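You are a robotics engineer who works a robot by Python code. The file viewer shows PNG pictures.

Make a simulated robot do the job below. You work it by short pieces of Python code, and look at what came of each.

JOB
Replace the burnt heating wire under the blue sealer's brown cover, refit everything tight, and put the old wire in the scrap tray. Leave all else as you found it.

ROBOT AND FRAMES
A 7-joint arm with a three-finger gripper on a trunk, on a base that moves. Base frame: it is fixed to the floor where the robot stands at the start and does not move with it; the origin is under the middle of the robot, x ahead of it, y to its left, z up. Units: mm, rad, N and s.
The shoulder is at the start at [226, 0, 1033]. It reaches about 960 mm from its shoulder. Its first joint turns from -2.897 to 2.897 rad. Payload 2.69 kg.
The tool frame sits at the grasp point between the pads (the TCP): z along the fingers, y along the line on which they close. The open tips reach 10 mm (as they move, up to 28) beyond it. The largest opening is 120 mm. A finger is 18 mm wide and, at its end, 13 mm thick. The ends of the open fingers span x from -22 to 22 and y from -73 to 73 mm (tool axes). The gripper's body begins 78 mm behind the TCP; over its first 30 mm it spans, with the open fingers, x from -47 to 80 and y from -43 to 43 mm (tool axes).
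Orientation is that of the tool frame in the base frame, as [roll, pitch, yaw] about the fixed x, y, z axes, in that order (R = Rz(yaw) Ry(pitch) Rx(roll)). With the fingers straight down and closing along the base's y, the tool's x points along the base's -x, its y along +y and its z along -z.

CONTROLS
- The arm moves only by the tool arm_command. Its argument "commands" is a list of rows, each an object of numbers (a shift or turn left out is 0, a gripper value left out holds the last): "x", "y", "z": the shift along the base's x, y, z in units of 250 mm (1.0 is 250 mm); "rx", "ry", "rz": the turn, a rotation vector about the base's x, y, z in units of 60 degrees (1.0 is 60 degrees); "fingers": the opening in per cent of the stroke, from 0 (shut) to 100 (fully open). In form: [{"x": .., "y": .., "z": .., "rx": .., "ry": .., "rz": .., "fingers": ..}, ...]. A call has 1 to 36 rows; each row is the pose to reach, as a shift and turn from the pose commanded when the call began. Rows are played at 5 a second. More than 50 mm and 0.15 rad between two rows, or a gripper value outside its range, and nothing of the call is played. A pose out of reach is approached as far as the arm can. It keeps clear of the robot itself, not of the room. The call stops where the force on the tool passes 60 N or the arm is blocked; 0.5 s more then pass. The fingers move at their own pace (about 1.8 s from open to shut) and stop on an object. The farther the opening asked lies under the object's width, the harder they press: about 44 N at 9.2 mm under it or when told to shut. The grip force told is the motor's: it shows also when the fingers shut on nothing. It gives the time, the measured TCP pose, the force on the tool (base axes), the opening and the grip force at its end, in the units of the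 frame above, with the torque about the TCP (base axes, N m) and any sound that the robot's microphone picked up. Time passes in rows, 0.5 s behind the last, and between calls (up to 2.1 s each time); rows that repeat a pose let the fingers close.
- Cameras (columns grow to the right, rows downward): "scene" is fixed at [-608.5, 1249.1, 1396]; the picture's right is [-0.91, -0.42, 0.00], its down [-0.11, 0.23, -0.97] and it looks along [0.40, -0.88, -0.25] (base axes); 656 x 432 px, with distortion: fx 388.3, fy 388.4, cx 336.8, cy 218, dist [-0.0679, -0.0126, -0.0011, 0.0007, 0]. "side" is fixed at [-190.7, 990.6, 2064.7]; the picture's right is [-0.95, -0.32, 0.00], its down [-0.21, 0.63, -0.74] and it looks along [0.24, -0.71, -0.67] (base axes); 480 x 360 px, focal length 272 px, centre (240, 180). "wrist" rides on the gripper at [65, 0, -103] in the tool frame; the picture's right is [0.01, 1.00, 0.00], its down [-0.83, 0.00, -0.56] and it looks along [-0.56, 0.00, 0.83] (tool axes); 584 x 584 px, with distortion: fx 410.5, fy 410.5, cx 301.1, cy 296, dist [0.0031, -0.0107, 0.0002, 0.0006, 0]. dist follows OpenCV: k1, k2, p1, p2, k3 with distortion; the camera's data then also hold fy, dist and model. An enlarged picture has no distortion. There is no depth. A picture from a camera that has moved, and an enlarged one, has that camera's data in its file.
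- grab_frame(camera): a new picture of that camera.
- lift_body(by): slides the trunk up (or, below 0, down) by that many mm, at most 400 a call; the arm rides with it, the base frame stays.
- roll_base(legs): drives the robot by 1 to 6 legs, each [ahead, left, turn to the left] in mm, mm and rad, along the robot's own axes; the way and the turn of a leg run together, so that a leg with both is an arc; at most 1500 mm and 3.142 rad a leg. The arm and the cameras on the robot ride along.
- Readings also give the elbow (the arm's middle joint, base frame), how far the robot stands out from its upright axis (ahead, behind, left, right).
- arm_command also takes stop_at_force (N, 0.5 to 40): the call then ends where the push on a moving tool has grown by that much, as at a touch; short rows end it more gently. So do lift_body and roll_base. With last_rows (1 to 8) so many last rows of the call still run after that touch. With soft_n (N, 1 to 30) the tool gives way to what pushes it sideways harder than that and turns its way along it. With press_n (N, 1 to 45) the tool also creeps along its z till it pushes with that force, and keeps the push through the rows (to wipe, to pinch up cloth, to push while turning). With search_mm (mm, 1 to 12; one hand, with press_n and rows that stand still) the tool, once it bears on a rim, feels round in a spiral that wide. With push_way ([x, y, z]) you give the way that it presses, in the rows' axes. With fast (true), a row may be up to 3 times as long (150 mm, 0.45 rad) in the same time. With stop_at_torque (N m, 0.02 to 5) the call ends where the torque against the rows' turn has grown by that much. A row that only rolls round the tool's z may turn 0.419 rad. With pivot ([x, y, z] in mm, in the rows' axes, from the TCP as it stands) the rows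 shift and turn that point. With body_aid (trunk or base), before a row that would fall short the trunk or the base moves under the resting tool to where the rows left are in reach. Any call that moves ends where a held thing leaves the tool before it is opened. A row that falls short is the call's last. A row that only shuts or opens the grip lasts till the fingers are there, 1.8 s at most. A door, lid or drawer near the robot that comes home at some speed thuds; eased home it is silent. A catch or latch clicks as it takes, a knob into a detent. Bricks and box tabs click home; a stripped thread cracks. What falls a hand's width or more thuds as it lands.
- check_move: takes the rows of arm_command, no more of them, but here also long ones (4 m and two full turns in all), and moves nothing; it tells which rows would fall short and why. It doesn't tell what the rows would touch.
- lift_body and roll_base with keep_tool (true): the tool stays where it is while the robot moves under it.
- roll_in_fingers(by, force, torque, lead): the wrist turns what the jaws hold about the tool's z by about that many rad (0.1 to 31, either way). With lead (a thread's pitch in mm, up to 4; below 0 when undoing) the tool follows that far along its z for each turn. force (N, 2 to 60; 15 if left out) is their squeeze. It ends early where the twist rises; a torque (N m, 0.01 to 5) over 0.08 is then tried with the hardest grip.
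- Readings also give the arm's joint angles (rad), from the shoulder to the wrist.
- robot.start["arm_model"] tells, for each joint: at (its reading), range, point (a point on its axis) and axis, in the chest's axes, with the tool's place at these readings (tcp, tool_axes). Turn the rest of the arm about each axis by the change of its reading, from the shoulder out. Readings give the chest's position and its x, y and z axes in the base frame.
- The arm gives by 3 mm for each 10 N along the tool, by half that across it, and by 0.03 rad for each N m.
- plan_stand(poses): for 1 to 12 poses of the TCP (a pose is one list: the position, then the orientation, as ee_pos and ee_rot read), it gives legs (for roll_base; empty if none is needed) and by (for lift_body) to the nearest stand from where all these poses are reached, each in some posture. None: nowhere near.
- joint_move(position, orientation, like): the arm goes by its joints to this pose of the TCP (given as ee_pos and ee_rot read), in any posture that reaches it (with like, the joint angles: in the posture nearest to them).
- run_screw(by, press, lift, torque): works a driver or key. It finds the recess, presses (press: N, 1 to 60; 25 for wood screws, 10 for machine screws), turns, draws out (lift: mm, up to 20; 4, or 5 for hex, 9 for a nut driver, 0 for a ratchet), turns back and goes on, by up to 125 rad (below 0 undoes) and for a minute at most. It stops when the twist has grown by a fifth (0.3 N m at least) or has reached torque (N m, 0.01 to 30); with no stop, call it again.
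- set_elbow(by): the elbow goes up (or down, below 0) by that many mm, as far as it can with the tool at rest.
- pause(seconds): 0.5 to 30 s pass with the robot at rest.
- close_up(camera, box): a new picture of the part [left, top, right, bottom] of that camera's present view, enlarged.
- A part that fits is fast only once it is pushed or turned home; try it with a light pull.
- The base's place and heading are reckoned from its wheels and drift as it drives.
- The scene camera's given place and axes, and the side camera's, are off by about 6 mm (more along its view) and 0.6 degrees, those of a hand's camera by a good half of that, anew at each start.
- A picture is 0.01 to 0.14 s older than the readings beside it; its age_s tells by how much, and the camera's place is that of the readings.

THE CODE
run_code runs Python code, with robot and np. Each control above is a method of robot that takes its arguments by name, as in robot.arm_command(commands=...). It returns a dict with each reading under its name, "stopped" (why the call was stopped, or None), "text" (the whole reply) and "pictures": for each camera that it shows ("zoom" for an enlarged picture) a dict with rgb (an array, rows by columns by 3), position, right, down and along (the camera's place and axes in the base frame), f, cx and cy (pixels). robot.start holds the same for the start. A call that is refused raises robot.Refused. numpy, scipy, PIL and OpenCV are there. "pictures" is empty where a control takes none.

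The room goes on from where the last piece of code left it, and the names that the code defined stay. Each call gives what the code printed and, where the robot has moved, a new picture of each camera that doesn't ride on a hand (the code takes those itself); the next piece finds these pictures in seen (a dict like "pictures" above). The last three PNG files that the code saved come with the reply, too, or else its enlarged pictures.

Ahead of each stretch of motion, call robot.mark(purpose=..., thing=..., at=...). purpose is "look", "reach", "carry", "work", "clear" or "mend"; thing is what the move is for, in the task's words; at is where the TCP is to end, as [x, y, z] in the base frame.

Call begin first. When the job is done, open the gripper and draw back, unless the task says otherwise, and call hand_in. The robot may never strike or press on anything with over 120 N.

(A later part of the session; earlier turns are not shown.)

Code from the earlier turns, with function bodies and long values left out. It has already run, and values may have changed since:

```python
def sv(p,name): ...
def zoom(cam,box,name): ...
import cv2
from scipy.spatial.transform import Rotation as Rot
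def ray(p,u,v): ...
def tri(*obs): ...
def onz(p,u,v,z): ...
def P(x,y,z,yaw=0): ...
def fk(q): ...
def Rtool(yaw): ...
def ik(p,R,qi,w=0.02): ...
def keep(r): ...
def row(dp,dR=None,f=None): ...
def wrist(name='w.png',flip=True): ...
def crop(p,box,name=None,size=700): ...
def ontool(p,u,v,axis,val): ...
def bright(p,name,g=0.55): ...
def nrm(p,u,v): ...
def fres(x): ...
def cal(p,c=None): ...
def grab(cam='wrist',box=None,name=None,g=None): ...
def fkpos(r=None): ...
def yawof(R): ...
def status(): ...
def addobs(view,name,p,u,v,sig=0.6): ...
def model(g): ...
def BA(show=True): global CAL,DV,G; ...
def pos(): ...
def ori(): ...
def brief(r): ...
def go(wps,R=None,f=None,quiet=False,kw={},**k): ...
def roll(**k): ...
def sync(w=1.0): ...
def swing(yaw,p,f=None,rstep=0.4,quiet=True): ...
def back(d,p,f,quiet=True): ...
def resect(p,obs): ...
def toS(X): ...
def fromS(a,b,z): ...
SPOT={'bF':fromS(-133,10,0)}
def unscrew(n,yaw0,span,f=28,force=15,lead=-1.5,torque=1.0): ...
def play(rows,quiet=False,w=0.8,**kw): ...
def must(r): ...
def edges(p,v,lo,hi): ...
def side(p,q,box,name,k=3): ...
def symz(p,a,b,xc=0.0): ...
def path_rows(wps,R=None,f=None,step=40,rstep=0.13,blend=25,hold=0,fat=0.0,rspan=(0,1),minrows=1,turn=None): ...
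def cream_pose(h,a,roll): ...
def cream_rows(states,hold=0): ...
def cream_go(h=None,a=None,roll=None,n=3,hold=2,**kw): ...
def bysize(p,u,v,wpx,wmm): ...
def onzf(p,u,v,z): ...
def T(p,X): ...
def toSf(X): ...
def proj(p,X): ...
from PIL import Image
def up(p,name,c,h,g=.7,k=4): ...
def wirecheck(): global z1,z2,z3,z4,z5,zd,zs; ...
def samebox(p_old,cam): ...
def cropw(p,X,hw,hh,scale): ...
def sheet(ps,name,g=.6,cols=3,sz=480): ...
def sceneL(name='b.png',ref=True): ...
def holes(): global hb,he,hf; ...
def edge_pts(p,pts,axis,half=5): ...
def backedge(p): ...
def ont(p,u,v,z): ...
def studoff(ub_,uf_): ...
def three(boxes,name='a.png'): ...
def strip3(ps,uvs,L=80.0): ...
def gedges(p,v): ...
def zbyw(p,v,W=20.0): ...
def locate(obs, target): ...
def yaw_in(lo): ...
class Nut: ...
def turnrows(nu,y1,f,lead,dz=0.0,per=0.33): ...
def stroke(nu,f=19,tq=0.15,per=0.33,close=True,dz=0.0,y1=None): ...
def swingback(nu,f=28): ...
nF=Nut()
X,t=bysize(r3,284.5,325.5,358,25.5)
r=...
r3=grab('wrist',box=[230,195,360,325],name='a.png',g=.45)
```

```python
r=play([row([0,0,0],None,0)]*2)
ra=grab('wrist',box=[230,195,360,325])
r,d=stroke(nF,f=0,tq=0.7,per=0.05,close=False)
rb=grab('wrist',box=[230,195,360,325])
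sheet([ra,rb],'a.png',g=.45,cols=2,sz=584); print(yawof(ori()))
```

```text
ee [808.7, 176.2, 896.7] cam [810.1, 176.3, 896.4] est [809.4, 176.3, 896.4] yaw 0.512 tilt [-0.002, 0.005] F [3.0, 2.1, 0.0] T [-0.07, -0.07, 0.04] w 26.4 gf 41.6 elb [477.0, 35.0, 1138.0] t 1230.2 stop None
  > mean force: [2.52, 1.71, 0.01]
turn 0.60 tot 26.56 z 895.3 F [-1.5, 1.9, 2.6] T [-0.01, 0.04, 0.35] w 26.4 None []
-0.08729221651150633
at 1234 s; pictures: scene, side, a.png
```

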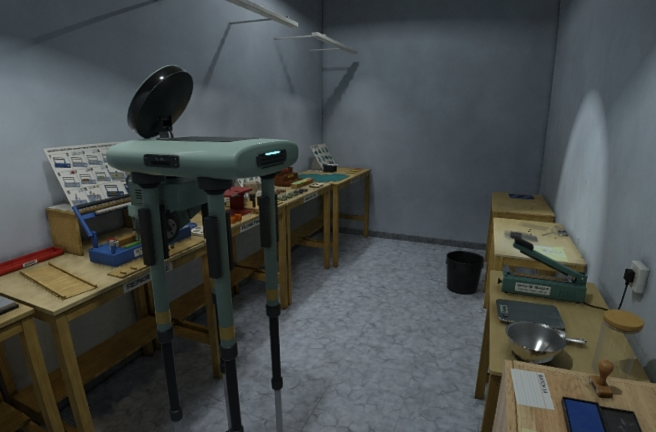

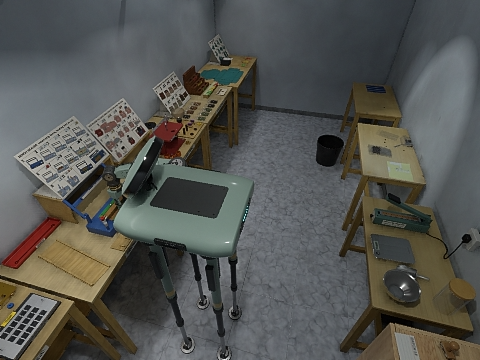

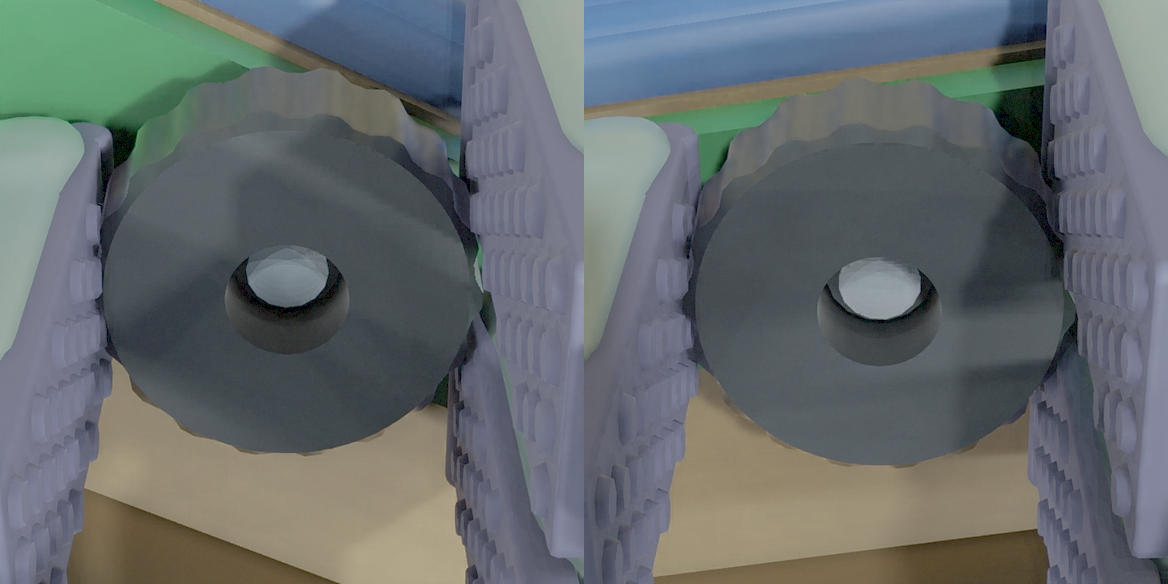

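```python
def unwrap(p,c_uv,zt,rr=(11.5,15.5),n=720):
    C_=ont(p,*c_uv,zt); an=np.linspace(-np.pi/2,np.pi/2,n); rs=np.linspace(*rr,80)
    Pm=np.stack([C_[0]+rs[:,None]*np.cos(an),C_[1]+rs[:,None]*np.sin(an),np.full((len(rs),n),zt)],-1)
    Wp=Pm@p['R'].T+p['tcp']-p['position']; zc_=Wp@np.array(p['along'])
    U=p['cx']+p['f']*(Wp@np.array(p['right']))/zc_; V=p['cy']+p['f']*(Wp@np.array(p['down']))/zc_
    return cv2.remap(p['rgb'],U.astype(np.float32),V.astype(np.float32),cv2.INTER_CUBIC)
ua_=unwrap(ra,(287,299.5),15.7); ub_=unwrap(rb,(879.5-584,311.5),15.3)
im=np.vstack([ua_,ub_]); im=cv2.resize(im,None,fx=2,fy=2,interpolation=cv2.INTER_CUBIC)
im=(255*np.clip(im/255.*3,0,1)**.6).astype(np.uint8)
Image.fromarray(im).save('a.png'); print(yawof(ra['R']),yawof(rb['R']))
```

```text
0.5118660606952937 -0.0836422366058926
at 1234 s; pictures: a.png
```

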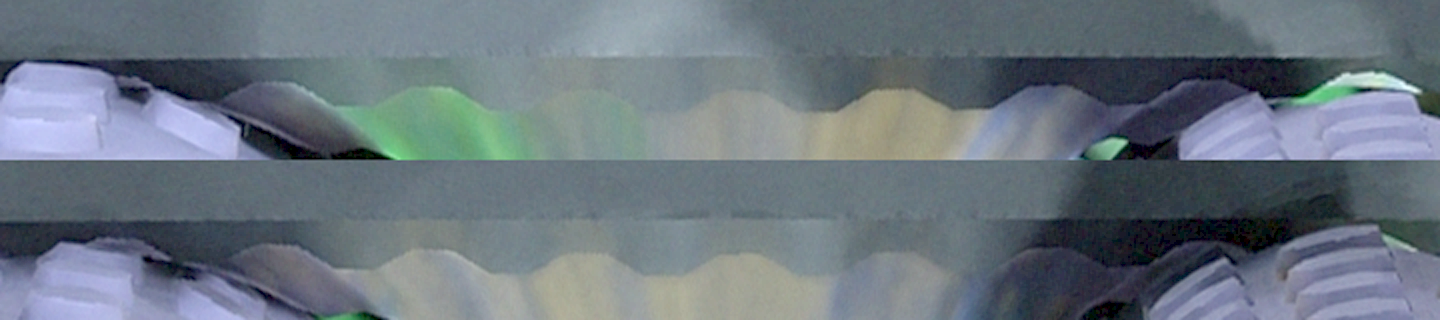

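```python
nF.hi=1.45; nF.z0=896.0+1.5*nF.tot/(2*np.pi)
swingback(nF)
r=play([row([0,0,0],None,0)]*2)
ra=grab('wrist',box=[230,195,360,325])
r,d=stroke(nF,f=0,tq=0.75,per=0.05,close=False,y1=yawof(ori())-0.47)
rb=grab('wrist',box=[230,195,360,325])
sheet([ra,rb],'a.png',g=.45,cols=2,sz=584); print(yawof(ra['R']),yawof(rb['R']))
```

```text
ee [810.5, 175.8, 897.3] cam [809.6, 176.3, 896.5] est [809.5, 175.9, 896.6] yaw 1.445 tilt [-0.005, 0.001] F [0.7, 0.5, 0.3] T [0.0, -0.07, 0.0] w 27.3 gf 43.7 elb [486.0, 21.0, 1092.0] t 1236.6 stop None
  > mean force: [0.93, 0.08, -0.11]
turn 0.46 tot 27.02 z 895.8 F [-1.8, -3.7, 0.3] T [-0.1, 0.05, 0.31] w 26.7 None []
1.4461506475309953 0.9864945102384
at 1239 s; pictures: scene, side, a.png
```

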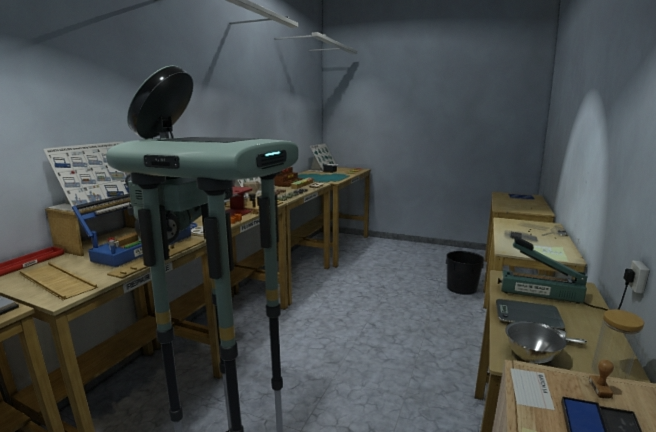

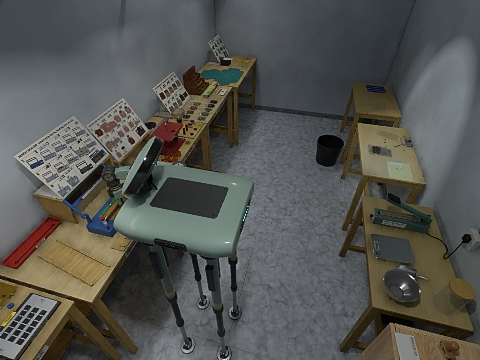

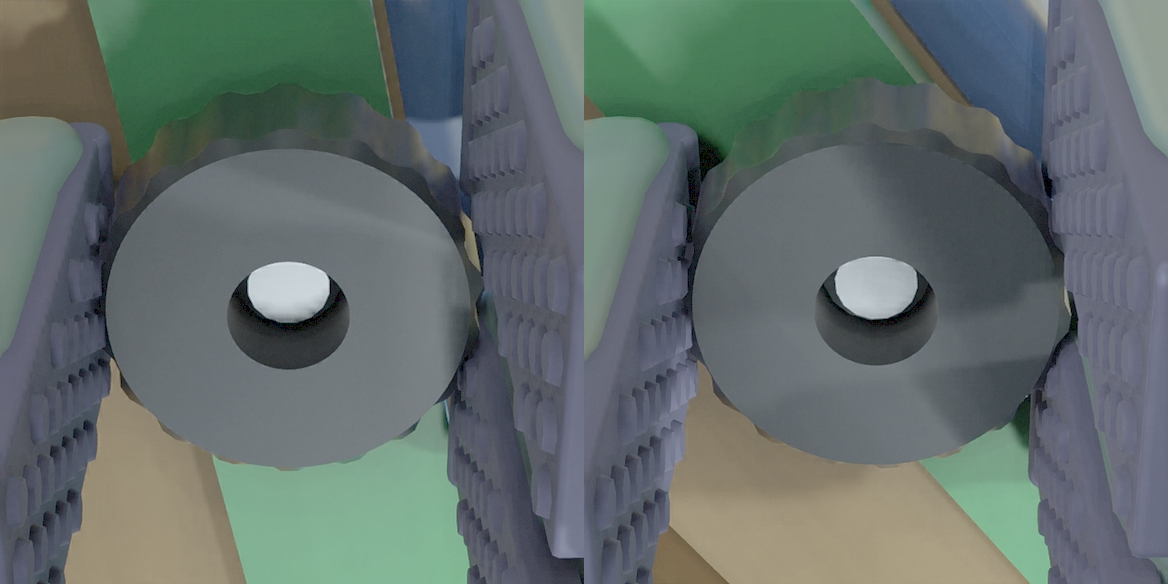

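```python
ua_=unwrap(ra,(288.5,315.5),15.7); ub_=unwrap(rb,(876.5-584,310.5),15.3)
im=np.vstack([ua_,ub_]); im=cv2.resize(im,None,fx=2,fy=2,interpolation=cv2.INTER_CUBIC)
im=(255*np.clip(im/255.*3,0,1)**.6).astype(np.uint8)
Image.fromarray(im).save('a.png')
print([(n_,globals()[n_]['tcp'].round(1).tolist(),round(yawof(globals()[n_]['R']),2),int(globals()[n_]['f'])) for n_ in ('wa','wb','za_','zb_','wb2','z8','z9','pn','pb','pb3','wc','wd','we','wf','wg') if isinstance(globals()[n_],dict) and 'tcp' in globals()[n_]])
```

```text
[('wa', [811.0, 176.0, 895.4], -0.15, 410), ('wb', [810.1, 175.7, 904.8], 3.01, 410), ('za_', [810.0, 178.9, 894.8], 1.05, 2179), ('zb_', [810.1, 175.7, 904.8], 3.01, 2179), ('wb2', [808.7, 179.8, 896.6], 2.85, 410), ('z8', [808.7, 179.8, 896.6], 2.85, 1406), ('z9', [808.7, 179.8, 896.6], 2.85, 1988), ('pn', [730.8, 20.8, 840.2], 1.3, 1597), ('pb', [857.0, 181.5, 916.2], 1.63, 2179), ('pb3', [900.8, 182.8, 902.2], 0.28, 1844), ('wd', [722.5, 181.2, 837.1], 0.5, 410), ('we', [903.6, 184.9, 915.9], -1.62, 410), ('wf', [862.6, 56.0, 930.9], 2.73, 410), ('wg', [729.1, 130.0, 838.1], 0.29, 410)]
at 1239 s; pictures: a.png
```

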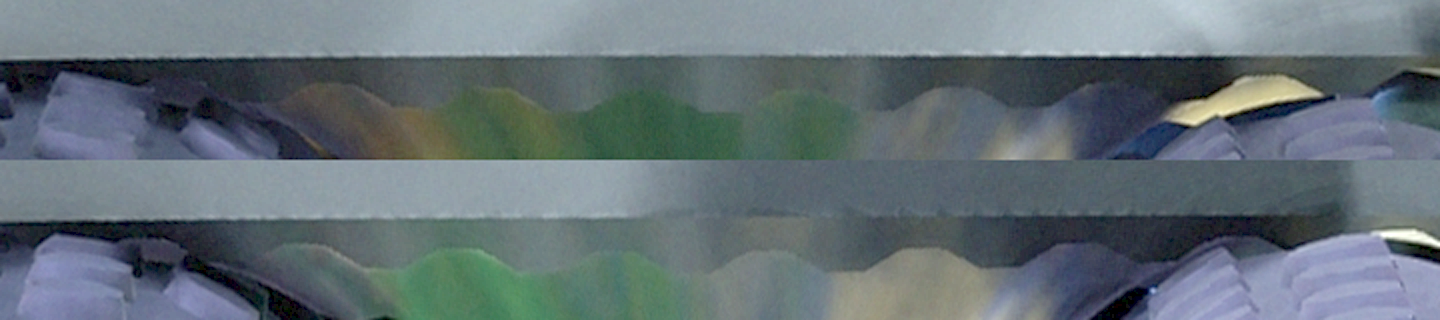

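```python
r,d=stroke(nF,f=0,tq=0.5,per=0.035,close=False,y1=yawof(ori())-0.175)
rc=grab('wrist',box=[230,195,360,325])
def borec(p,guess):
    g_=cv2.GaussianBlur(p['rgb'].astype(np.float32).mean(2),(0,0),1.2); pts=[]
    for a_ in np.linspace(0,2*np.pi,72,endpoint=False):
        rs=np.arange(0.8,1.2,0.01); U=guess[0]+61*rs*np.cos(a_); V=guess[1]+54*rs*np.sin(a_)
        pr_=cv2.remap(g_,U[None].astype(np.float32),V[None].astype(np.float32),cv2.INTER_LINEAR)[0]; k=np.abs(np.diff(pr_)).argmax(); pts.append(((U[k]+U[k+1])/2,(V[k]+V[k+1])/2))
    pts=np.array(pts,np.float32); e_=cv2.fitEllipse(pts); return e_
e_=borec(rc,(292.5,310.5)); print(e_,borec(rb,(292.5,310.5)),yawof(rb['R']),yawof(rc['R']))
im=np.vstack([unwrap(rb,(292.5,310.5),15.3),unwrap(rc,e_[0],15.3)]); im=cv2.resize(im,None,fx=2,fy=2,interpolation=cv2.INTER_CUBIC)
Image.fromarray((255*np.clip(im/255.*3,0,1)**.6).astype(np.uint8)).save('a.png')
```

```text
turn 0.17 tot 27.19 z 896.0 F [-5.9, 0.9, 0.4] T [-0.05, 0.07, 0.52] w 26.3 None []
((288.3283386230469, 316.14105224609375), (108.4381103515625, 121.3623046875), 89.6612319946289) ((291.6953125, 311.4810485839844), (108.85021209716797, 120.7326889038086), 88.80648803710938) 0.9864945102384 0.8138970456835003
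at 1241 s; pictures: scene, side, a.png
```

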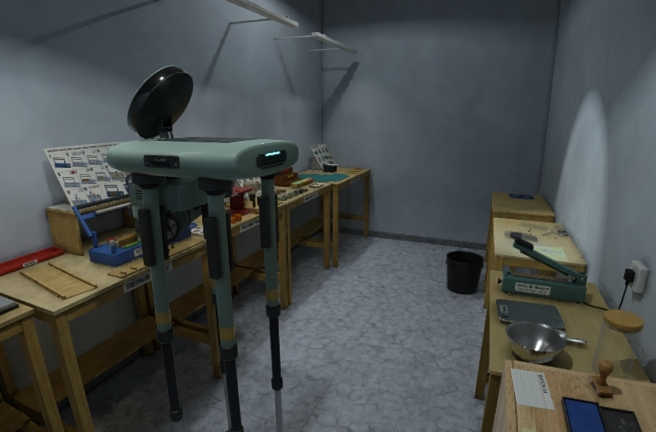

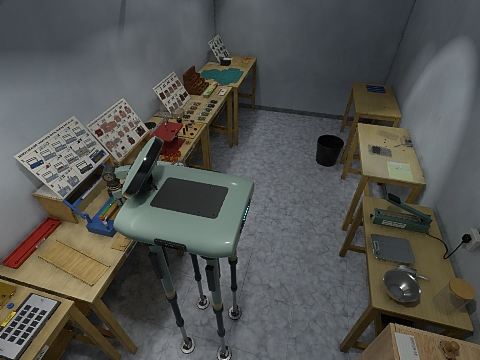

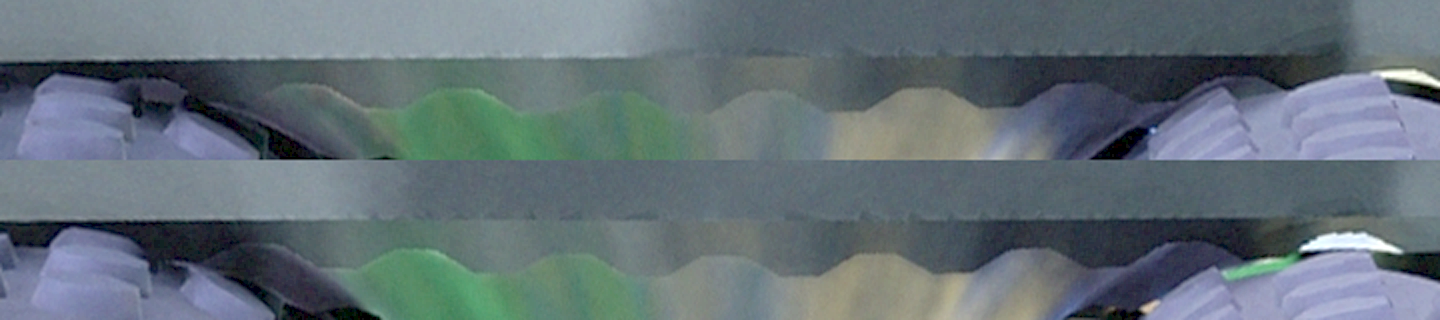

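```python
robot.mark(purpose='clear',thing='front black nut',at=(pos()+[0,0,30]).round().tolist())
must(play([row([0,0,0],None,29)]*2,quiet=True))
rd=grab('wrist',box=[230,195,360,325],name='c.png',g=.45)
N=SPOT['bB']
robot.mark(purpose='reach',thing='back black nut',at=[729,130,840])
p0=pos(); Rt=Rtool(0.22)
tg=np.r_[N[:2],860]-Rt@np.array([0.3,0.6,0])
rows=path_rows([p0+[0,0,32],np.r_[tg[:2],925],tg],Rt,f=33,step=22,blend=25,fat=0.25,rspan=(0.15,0.8))
r=play(rows+[rows[-1]])
pL=grab('wrist',name='a.png',g=.6)
zw=grab('wrist',box=[235,175,355,295],name='b.png',g=.45)
```

```text
ee [729.6, 129.0, 860.9] cam [730.1, 128.7, 860.6] est [729.7, 128.9, 860.7] yaw 0.209 tilt [0.007, 0.001] F [0.1, -0.5, 0.6] T [0.01, -0.01, -0.01] w 39.2 gf 0.1 elb [379.0, 34.0, 1103.0] t 1244.3 stop None
at 1244 s; pictures: scene, side, c.png, a.png, b.png
```

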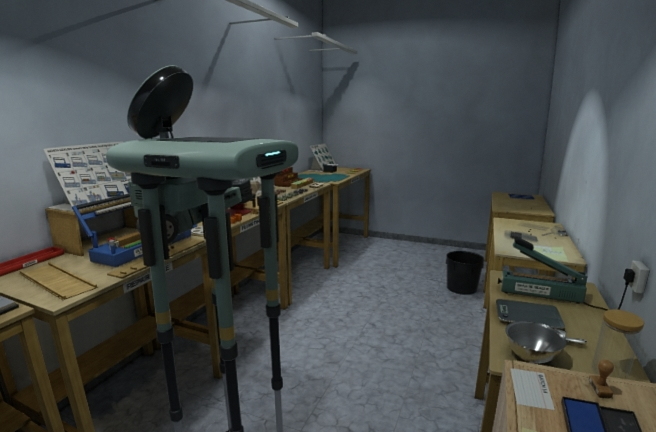

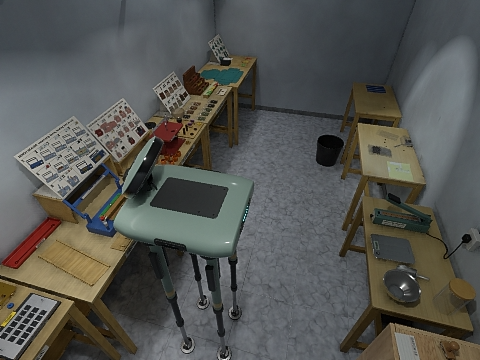

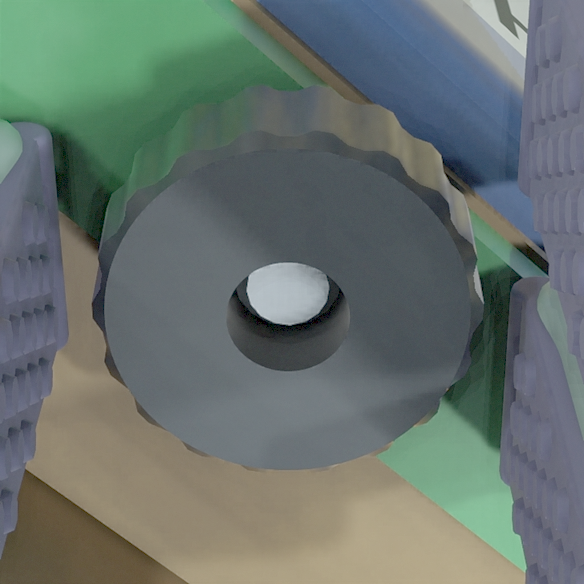

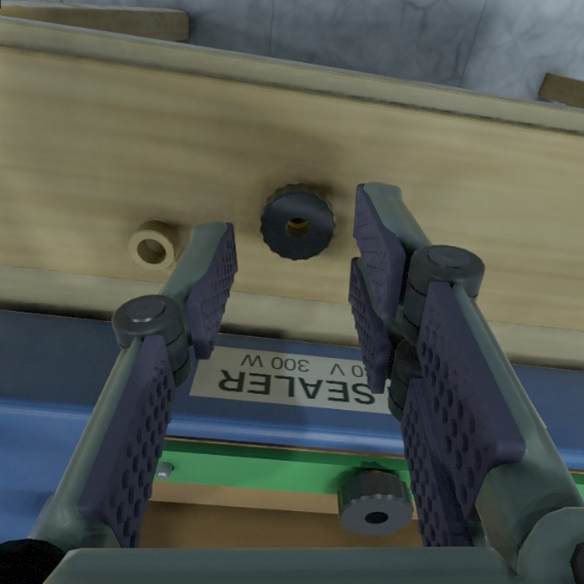

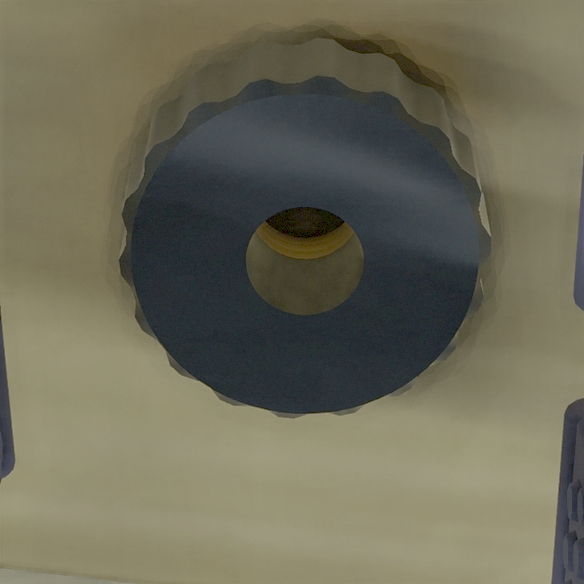

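```python
X,t=bysize(zw,305,261,347,25.5); print(X,t)
d=zw['R']@np.array([0.8*(t[0]-0.2),0.8*(t[1]-0.5),0]); d[2]=-(t[2]-16.0)
dR=Rot.from_matrix(Rtool(0.21)@ori().T).as_rotvec()
r=must(play([row(np.r_[d[:2]*min(1,1.5*k),d[2]*k],dR*k) for k in (0.2,0.45,0.7,0.9,1,1)],stop_at_force=4))
r=must(play([row([0,0,0],None,19)]*3))
zw=grab('wrist',box=[230,195,360,325],name='c.png',g=.45)
e_=borec(zw,(294,309)); print(e_)
X,t=bysize(zw,*e_[0],max(e_[1]),8.55); print(X,t)
if 25.5<r['gripper_width']<28 and r['gripper_force']>8:
    robot.mark(purpose='carry',thing='back black nut onto its stud',at=[903,182,902])
    Rt=Rtool(0.21)
    tg=np.array([903.0,182.6,880.5])-Rt@np.array([0.3,0.6,31.0]); print(tg)
    p0=pos()
    r=go([np.r_[p0[:2],940],np.r_[tg[:2],940],tg],Rt,step=22,blend=25,hold=1)
    pL=grab('wrist',name='b.png',g=.6)
```

```text
[727.35510967 129.38105026 823.92750133] [ 2.87  1.32 36.67]
ee [728.8, 130.3, 840.1] cam [729.1, 128.4, 841.1] est [728.7, 129.3, 840.3] yaw 0.207 tilt [0.002, -0.004] F [0.0, -0.3, 0.2] T [0.01, 0.0, 0.01] w 39.2 gf 0.1 elb [378.0, 33.0, 1096.0] t 1245.7 stop None
ee [728.8, 130.3, 840.1] cam [729.1, 128.4, 841.1] est [728.9, 129.3, 840.4] yaw 0.207 tilt [0.003, -0.005] F [0.0, 0.0, -0.3] T [-0.02, -0.02, 0.03] w 26.3 gf 15.6 elb [380.0, 32.0, 1098.0] t 1246.9 stop None
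  > mean force: [0.1, -0.22, -0.13]
((292.13531494140625, 302.0739440917969), (105.16192626953125, 122.90374755859375), 93.52031707763672)
[727.17937295 128.45853368 827.33502403] [ 1.92  0.48 13.79]
[903.41848521 182.07571942 911.5       ]
ee [904.8, 185.4, 909.9] cam [904.3, 184.9, 909.9] est [904.0, 184.3, 910.4] yaw 0.207 tilt [-0.001, 0.002] F [-0.4, -1.1, 0.6] T [-0.03, -0.02, -0.01] w 26.3 gf 15.8 elb [570.0, 49.0, 1140.0] t 1250.7 stop None
at 1251 s; pictures: scene, side, c.png, b.png
```

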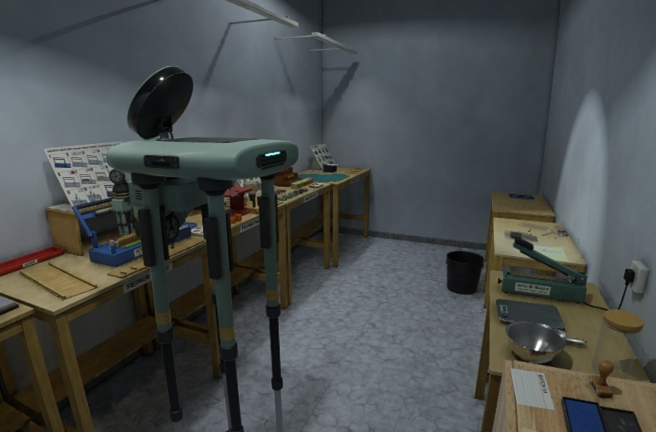

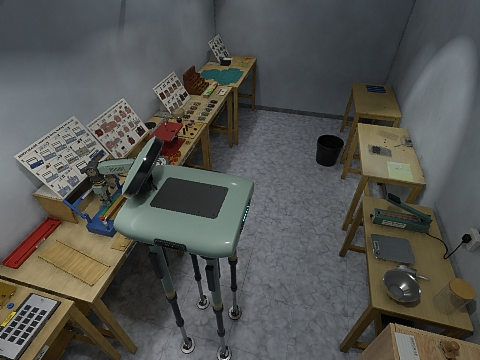

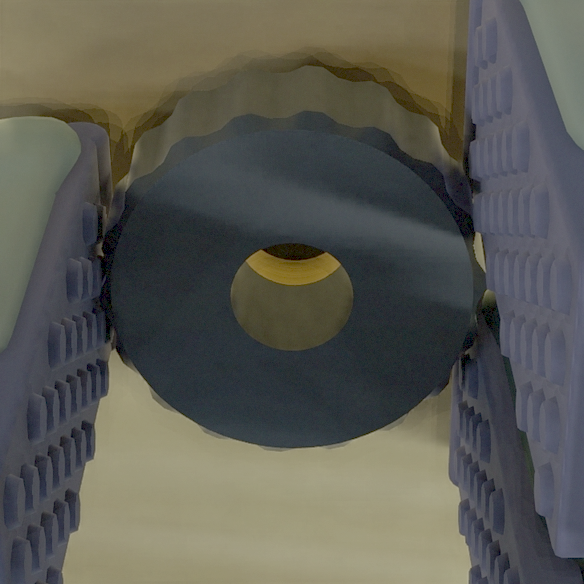

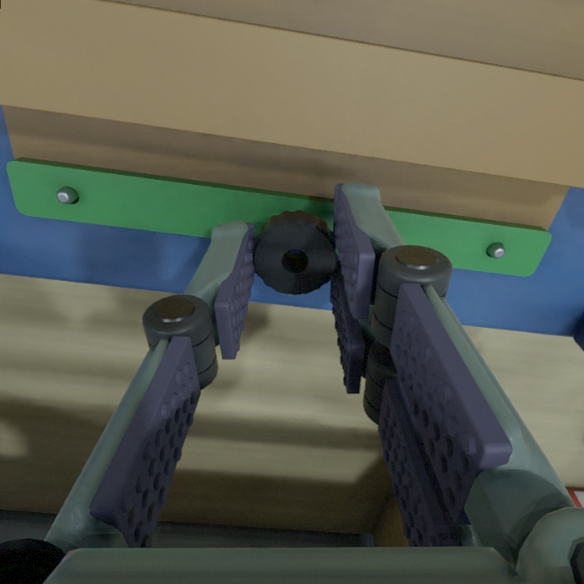

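```python
X,t=bysize(zw,292,297,361,25.5); print(t); nutT=np.array([t[0],t[1],t[2]+15.0])
def pins2(name='a.png'):
    global q1,q2,q3
    q1=grab('wrist',box=[30,165,100,235]); q2=grab('wrist',box=[467,218,537,288]); q3=grab('wrist',box=[230,195,360,325])
    sheet([q1,q2,q3],name,g=.55,cols=3,sz=584)
pins2()
```

```text
[ 1.25  0.46 15.72]
at 1251 s; pictures: a.png
```

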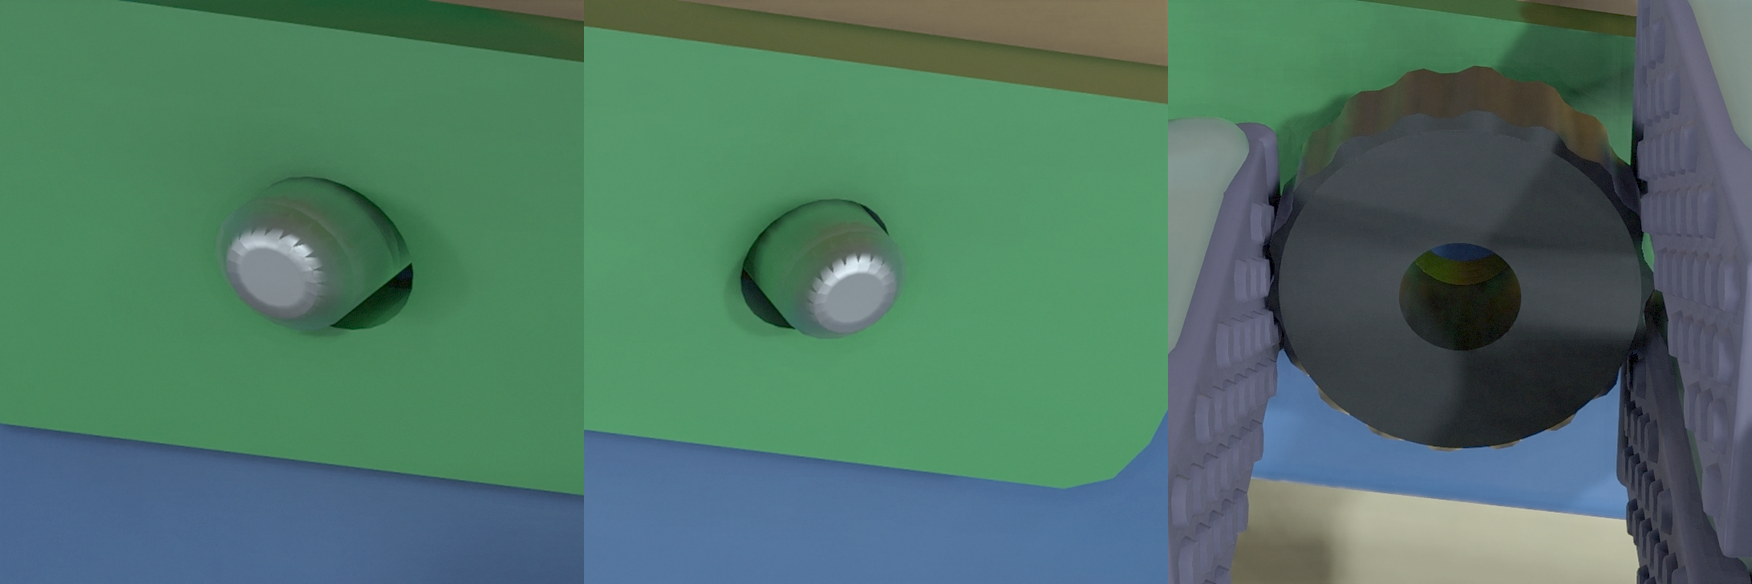

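```python
from scipy.optimize import brentq
def studB(u1,u2):
    z=brentq(lambda z:np.linalg.norm(ont(q1,*u1,z)-ont(q2,*u2,z))-160,10,70)
    m=(ont(q1,*u1,z)+ont(q2,*u2,z))/2; X=q1['tcp']+q1['R']@m; print('pin mid',m.round(2),X.round(2))
    return T(q1,X+[0,0,5.0])
st=studB((271,278),(272,296)); e=st-nutT; print(st,e)
dl=q1['R']@np.array([0.75*e[0],0.75*e[1],0]); dl[2]=0; dz=max(e[2]-1.5,0)
r=play([row(dl*k+[0,0,-dz*k]) for k in (0.5,1,1,1)])
pins2()
```

```text
pin mid [ 2.27 -1.31 39.36] [902.33 183.23 870.56]
[ 2.27 -1.3  34.36] [ 1.02 -1.76  3.64]
ee [902.1, 180.6, 907.3] cam [901.8, 181.3, 907.5] est [901.9, 181.6, 907.6] yaw 0.207 tilt [-0.0, 0.002] F [-0.5, 0.0, -0.3] T [0.0, 0.0, 0.01] w 26.3 gf 16.1 elb [566.0, 46.0, 1137.0] t 1251.5 stop None
  > mean force: [0.25, 0.14, -0.42]
at 1252 s; pictures: scene, side, a.png
```

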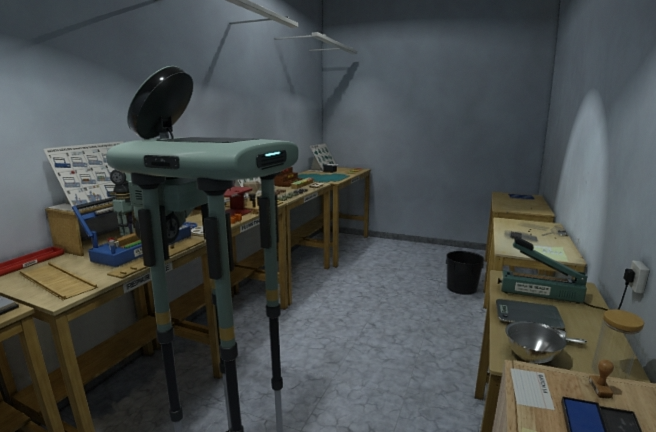

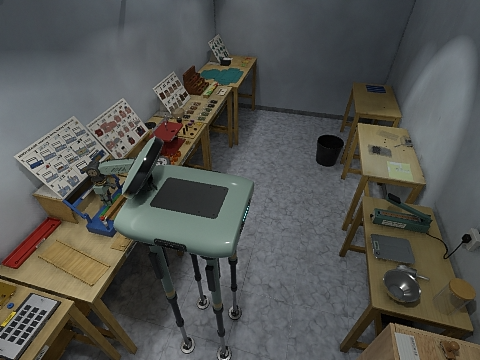

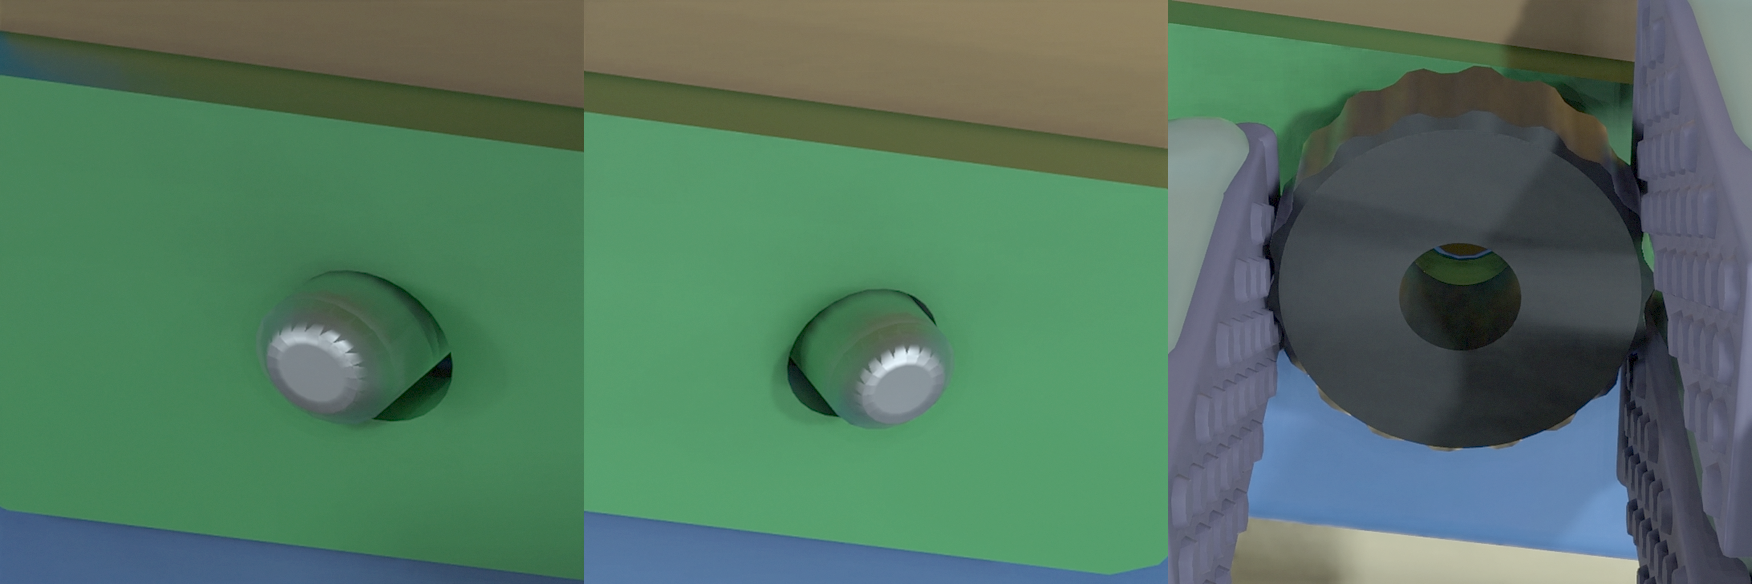

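```python
st=studB((313,374),(905-584,388)); e=st-nutT; print(st,e)
dl=q1['R']@np.array([0.45*e[0],0.45*e[1],0]); dl[2]=0
rows=[row(dl+[0,0,-0.3])]+[row(dl+[0,0,-k]) for k in np.arange(1.2,10.3,0.9)]
r=play(rows,stop_at_force=6)
pins2()
```

```text
pin mid [-0.94  0.7  36.64] [902.64 182.27 870.86]
[-0.95  0.71 31.64] [-2.2   0.25  0.92]
ee [902.2, 182.4, 903.1] cam [902.9, 182.5, 902.8] est [902.4, 182.5, 903.0] yaw 0.208 tilt [-0.002, 0.003] F [-2.2, 2.7, 0.0] T [-0.02, 0.0, 0.04] w 26.3 gf 15.3 elb [568.0, 49.0, 1134.0] t 1254.3 stop stopped in row 11: the force on the tool changed by as much as was asked; the commanded pose now lies on the row's line, as far along as the tool got
  > stopped in row 11: the force on the tool changed by as much as was asked; the commanded pose now lies on the row's line, as far along as the tool got
at 1254 s; pictures: scene, side, a.png
```

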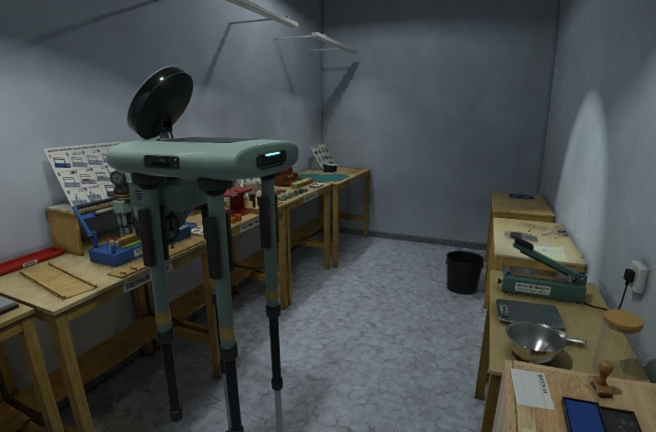

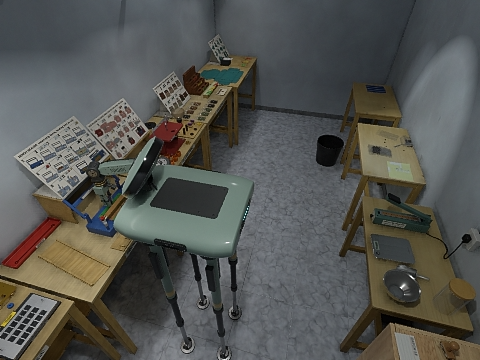

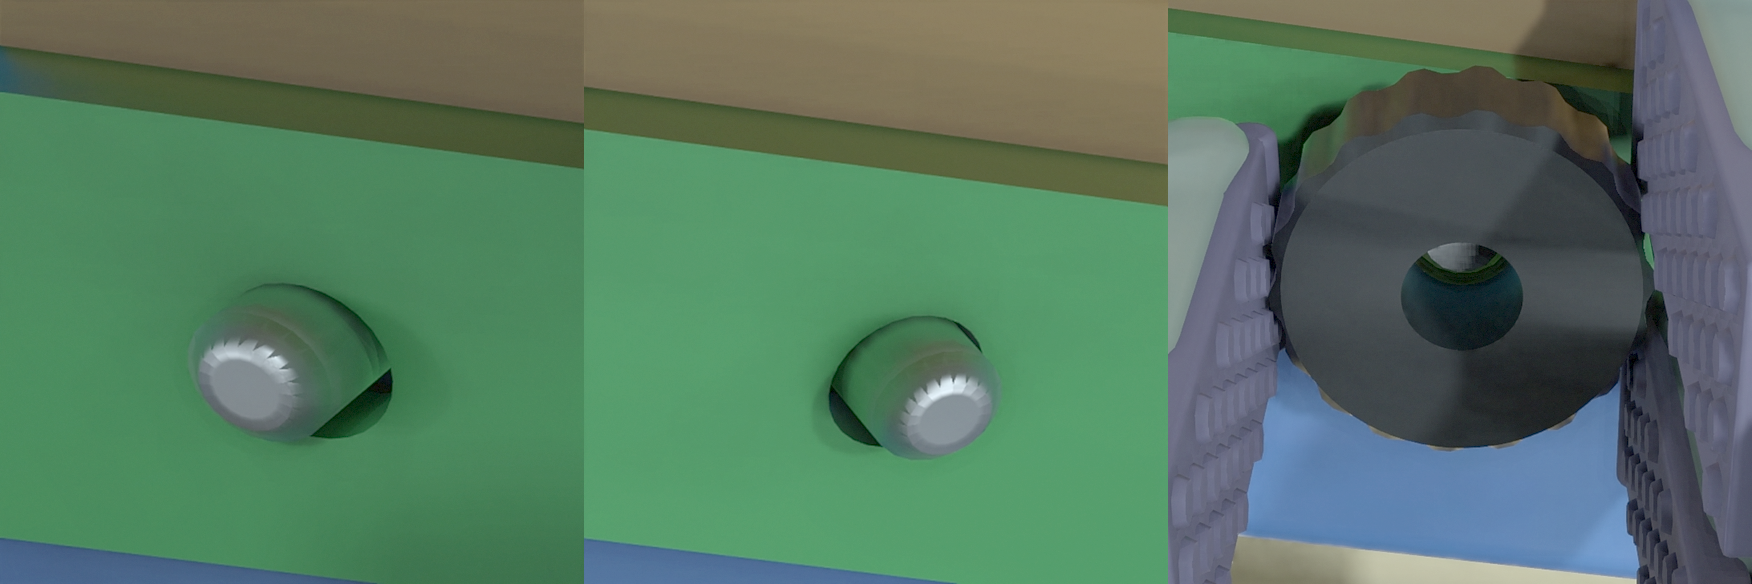

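```python
nB=Nut(); nB.axis=np.array([902.1,183.0]); nB.off=np.array([0.3,0.5,0]); nB.lo=-1.6; nB.hi=0.24; nB.lead=1.5; nB.tot=0; nB.z0=902.7
robot.mark(purpose='work',thing='screw the back black nut tight',at=[902,183,896])
r,d=stroke(nB,close=False,dz=-0.8)
for i in range(3):
    if r['stopped']: break
    r=swingback(nB)
    if r['stopped']: break
    if i==0: q3=grab('wrist',box=[230,195,360,325],name='b.png',g=.45)
    r,d=stroke(nB)
r3=grab('wrist',box=[230,195,360,325],name='a.png',g=.45); print(pos(),yawof(ori()))
```

```text
turn 1.80 tot 1.80 z 901.8 F [-2.9, 4.6, 3.4] T [0.05, -0.02, 0.08] w 26.3 None []
turn 1.83 tot 3.63 z 900.6 F [4.2, 6.0, -0.9] T [0.06, -0.06, 0.01] w 26.9 None []
turn 1.83 tot 5.47 z 901.9 F [-0.3, 6.3, 0.6] T [0.19, 0.01, 0.01] w 26.7 None []
turn 1.84 tot 7.30 z 901.6 F [6.7, 4.6, 1.4] T [0.08, -0.13, 0.03] w 26.9 None []
[902.2872102  182.6553779  901.57310719] -1.5983627293690001
at 1270 s; pictures: scene, side, b.png, a.png
```

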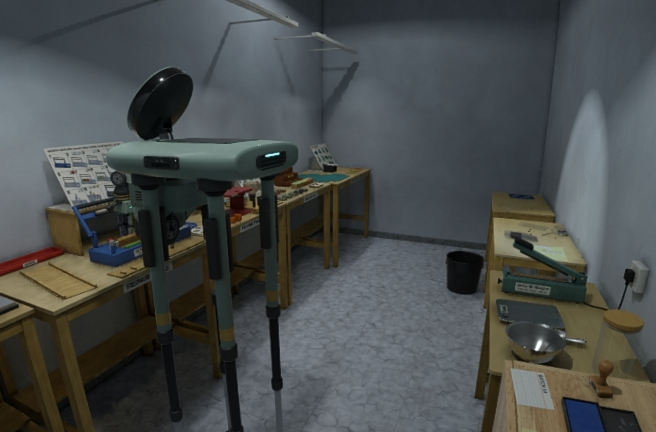

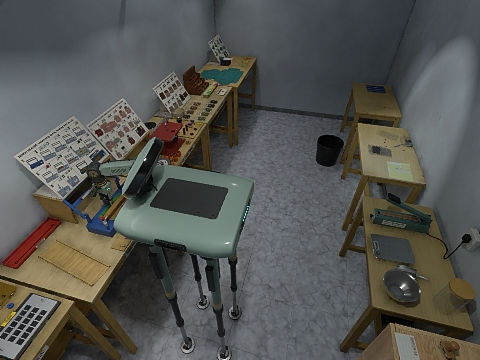

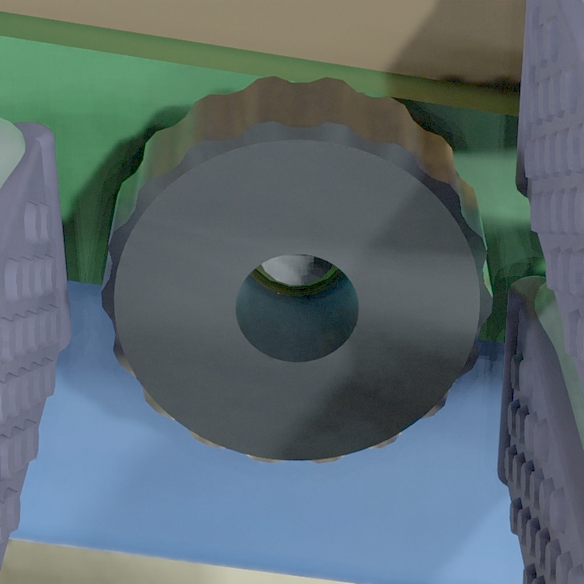

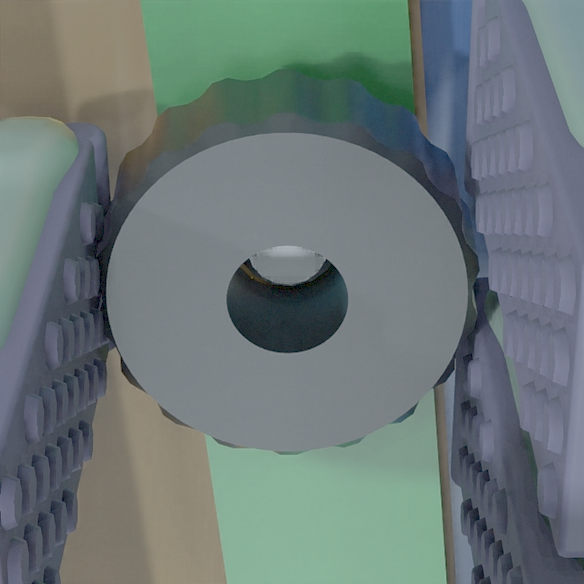

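```python
nB.axis=nB.axis+[0.4,0.6]
for i in range(12):
    r=swingback(nB)
    if r['stopped']: break
    r,d=stroke(nB)
    if r['stopped']: break
r3=grab('wrist',box=[230,195,360,325],name='a.png',g=.45); print(pos(),yawof(ori()))
```

```text
turn 1.84 tot 9.14 z 900.4 F [1.8, 4.8, -0.7] T [0.08, -0.09, 0.02] w 26.9 None []
turn 1.85 tot 10.99 z 899.8 F [0.8, 0.8, 2.4] T [-0.01, -0.02, 0.03] w 27.1 None []
turn 1.85 tot 12.84 z 900.7 F [1.3, -3.1, -0.4] T [-0.01, 0.02, 0.06] w 27.2 None []
turn 1.84 tot 14.68 z 897.3 F [2.3, -3.5, -0.6] T [-0.03, -0.01, 0.0] w 26.7 None []
turn 1.83 tot 16.51 z 899.9 F [1.0, -6.3, 0.8] T [-0.18, -0.07, 0.02] w 26.8 None []
turn 1.84 tot 18.34 z 898.8 F [-0.2, -4.4, 1.0] T [-0.09, 0.03, -0.03] w 26.7 None []
turn 1.83 tot 20.18 z 896.5 F [5.5, -7.3, 0.0] T [-0.21, -0.08, 0.02] w 27.0 None []
ee [902.7, 186.3, 898.6] cam [902.9, 184.6, 897.7] est [902.6, 185.5, 898.0] yaw 0.243 tilt [-0.005, 0.003] F [-0.9, -4.3, 0.3] T [-0.11, 0.03, 0.0] w 34.0 gf 2.3 elb [581.0, 39.0, 1069.0] t 1307.2 stop None
turn 1.84 tot 22.01 z 897.4 F [4.8, -7.3, 0.7] T [-0.2, -0.07, 0.02] w 26.7 None []
turn 1.83 tot 23.85 z 898.1 F [3.1, -6.1, 1.4] T [-0.16, -0.06, 0.0] w 26.8 None []
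ee [901.1, 185.0, 897.0] cam [902.1, 184.8, 897.8] est [901.5, 184.8, 897.1] yaw 0.238 tilt [-0.004, 0.003] F [-0.9, -3.5, -0.1] T [-0.05, 0.02, -0.03] w 33.3 gf 1.6 elb [581.0, 34.0, 1063.0] t 1317.0 stop None
turn 1.83 tot 25.67 z 896.3 F [2.5, -8.2, 3.0] T [-0.26, -0.01, 0.01] w 26.7 None []
turn 1.83 tot 27.50 z 896.1 F [4.8, -6.5, 1.7] T [-0.17, -0.03, 0.05] w 27.0 None []
turn 0.52 tot 28.02 z 896.1 F [5.5, -1.8, 0.4] T [-0.09, -0.07, -0.09] w 26.7 stopped in row 4: the torque grew by the amount asked; the commanded pose is now the measured one []
[903.79240438 183.10453078 896.10900731] -0.28512269736628165
at 1328 s; pictures: scene, side, a.png
```

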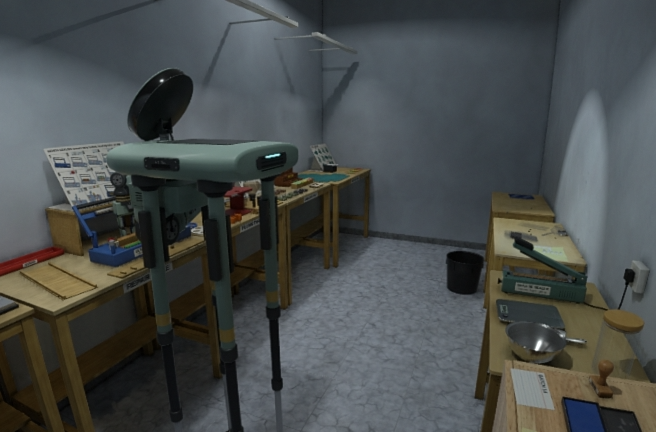

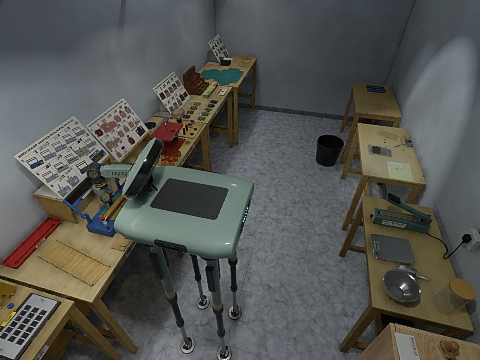

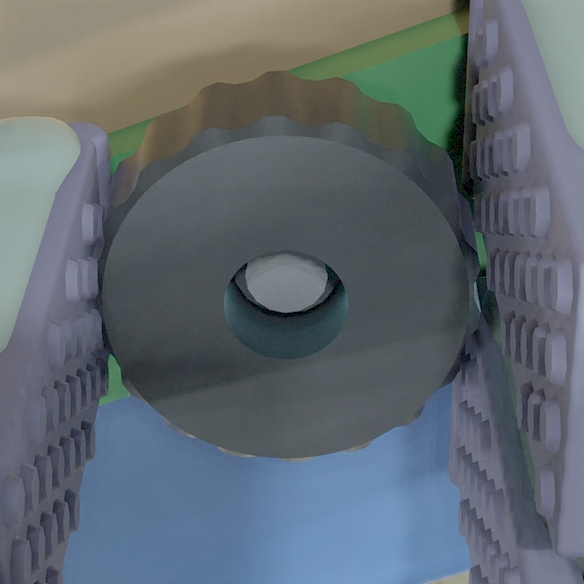

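```python
nB.axis=(pos()+Rtool(yawof(ori()))@nB.off)[:2]+[0.5,-0.2]; print(nB.axis)
r=play([row([0,0,0],None,0)]*2)
ra=grab('wrist',box=[230,195,360,325])
r,d=stroke(nB,f=0,tq=0.7,per=0.05,close=False,y1=yawof(ori())-0.87)
rb=grab('wrist',box=[230,195,360,325])
def phase(ps,name='b.png'):
    im=np.vstack([unwrap(p,borec(p,borec(p,(290,308))[0])[0],15.4) for p in ps]); im=cv2.resize(im,None,fx=2,fy=2,interpolation=cv2.INTER_CUBIC)
    Image.fromarray((255*np.clip(im/255.*3,0,1)**.6).astype(np.uint8)).save(name); print([round(yawof(p['R']),3) for p in ps])
sheet([ra,rb],'a.png',g=.45,cols=2,sz=584); phase([ra,rb])
```

```text
[904.14515383 183.46872691]
ee [904.0, 182.8, 897.2] cam [903.4, 182.3, 895.3] est [903.6, 182.7, 895.9] yaw -0.282 tilt [-0.001, 0.001] F [4.1, -1.9, -1.0] T [-0.08, -0.05, -0.04] w 26.2 gf 41.3 elb [576.0, 36.0, 1065.0] t 1328.7 stop None
  > mean force: [4.76, -1.32, 0.02]
turn 0.86 tot 28.88 z 895.1 F [2.9, 0.8, 0.9] T [-0.01, -0.14, 0.34] w 26.9 None []
[-0.281, -1.134]
at 1334 s; pictures: scene, side, a.png, b.png
```

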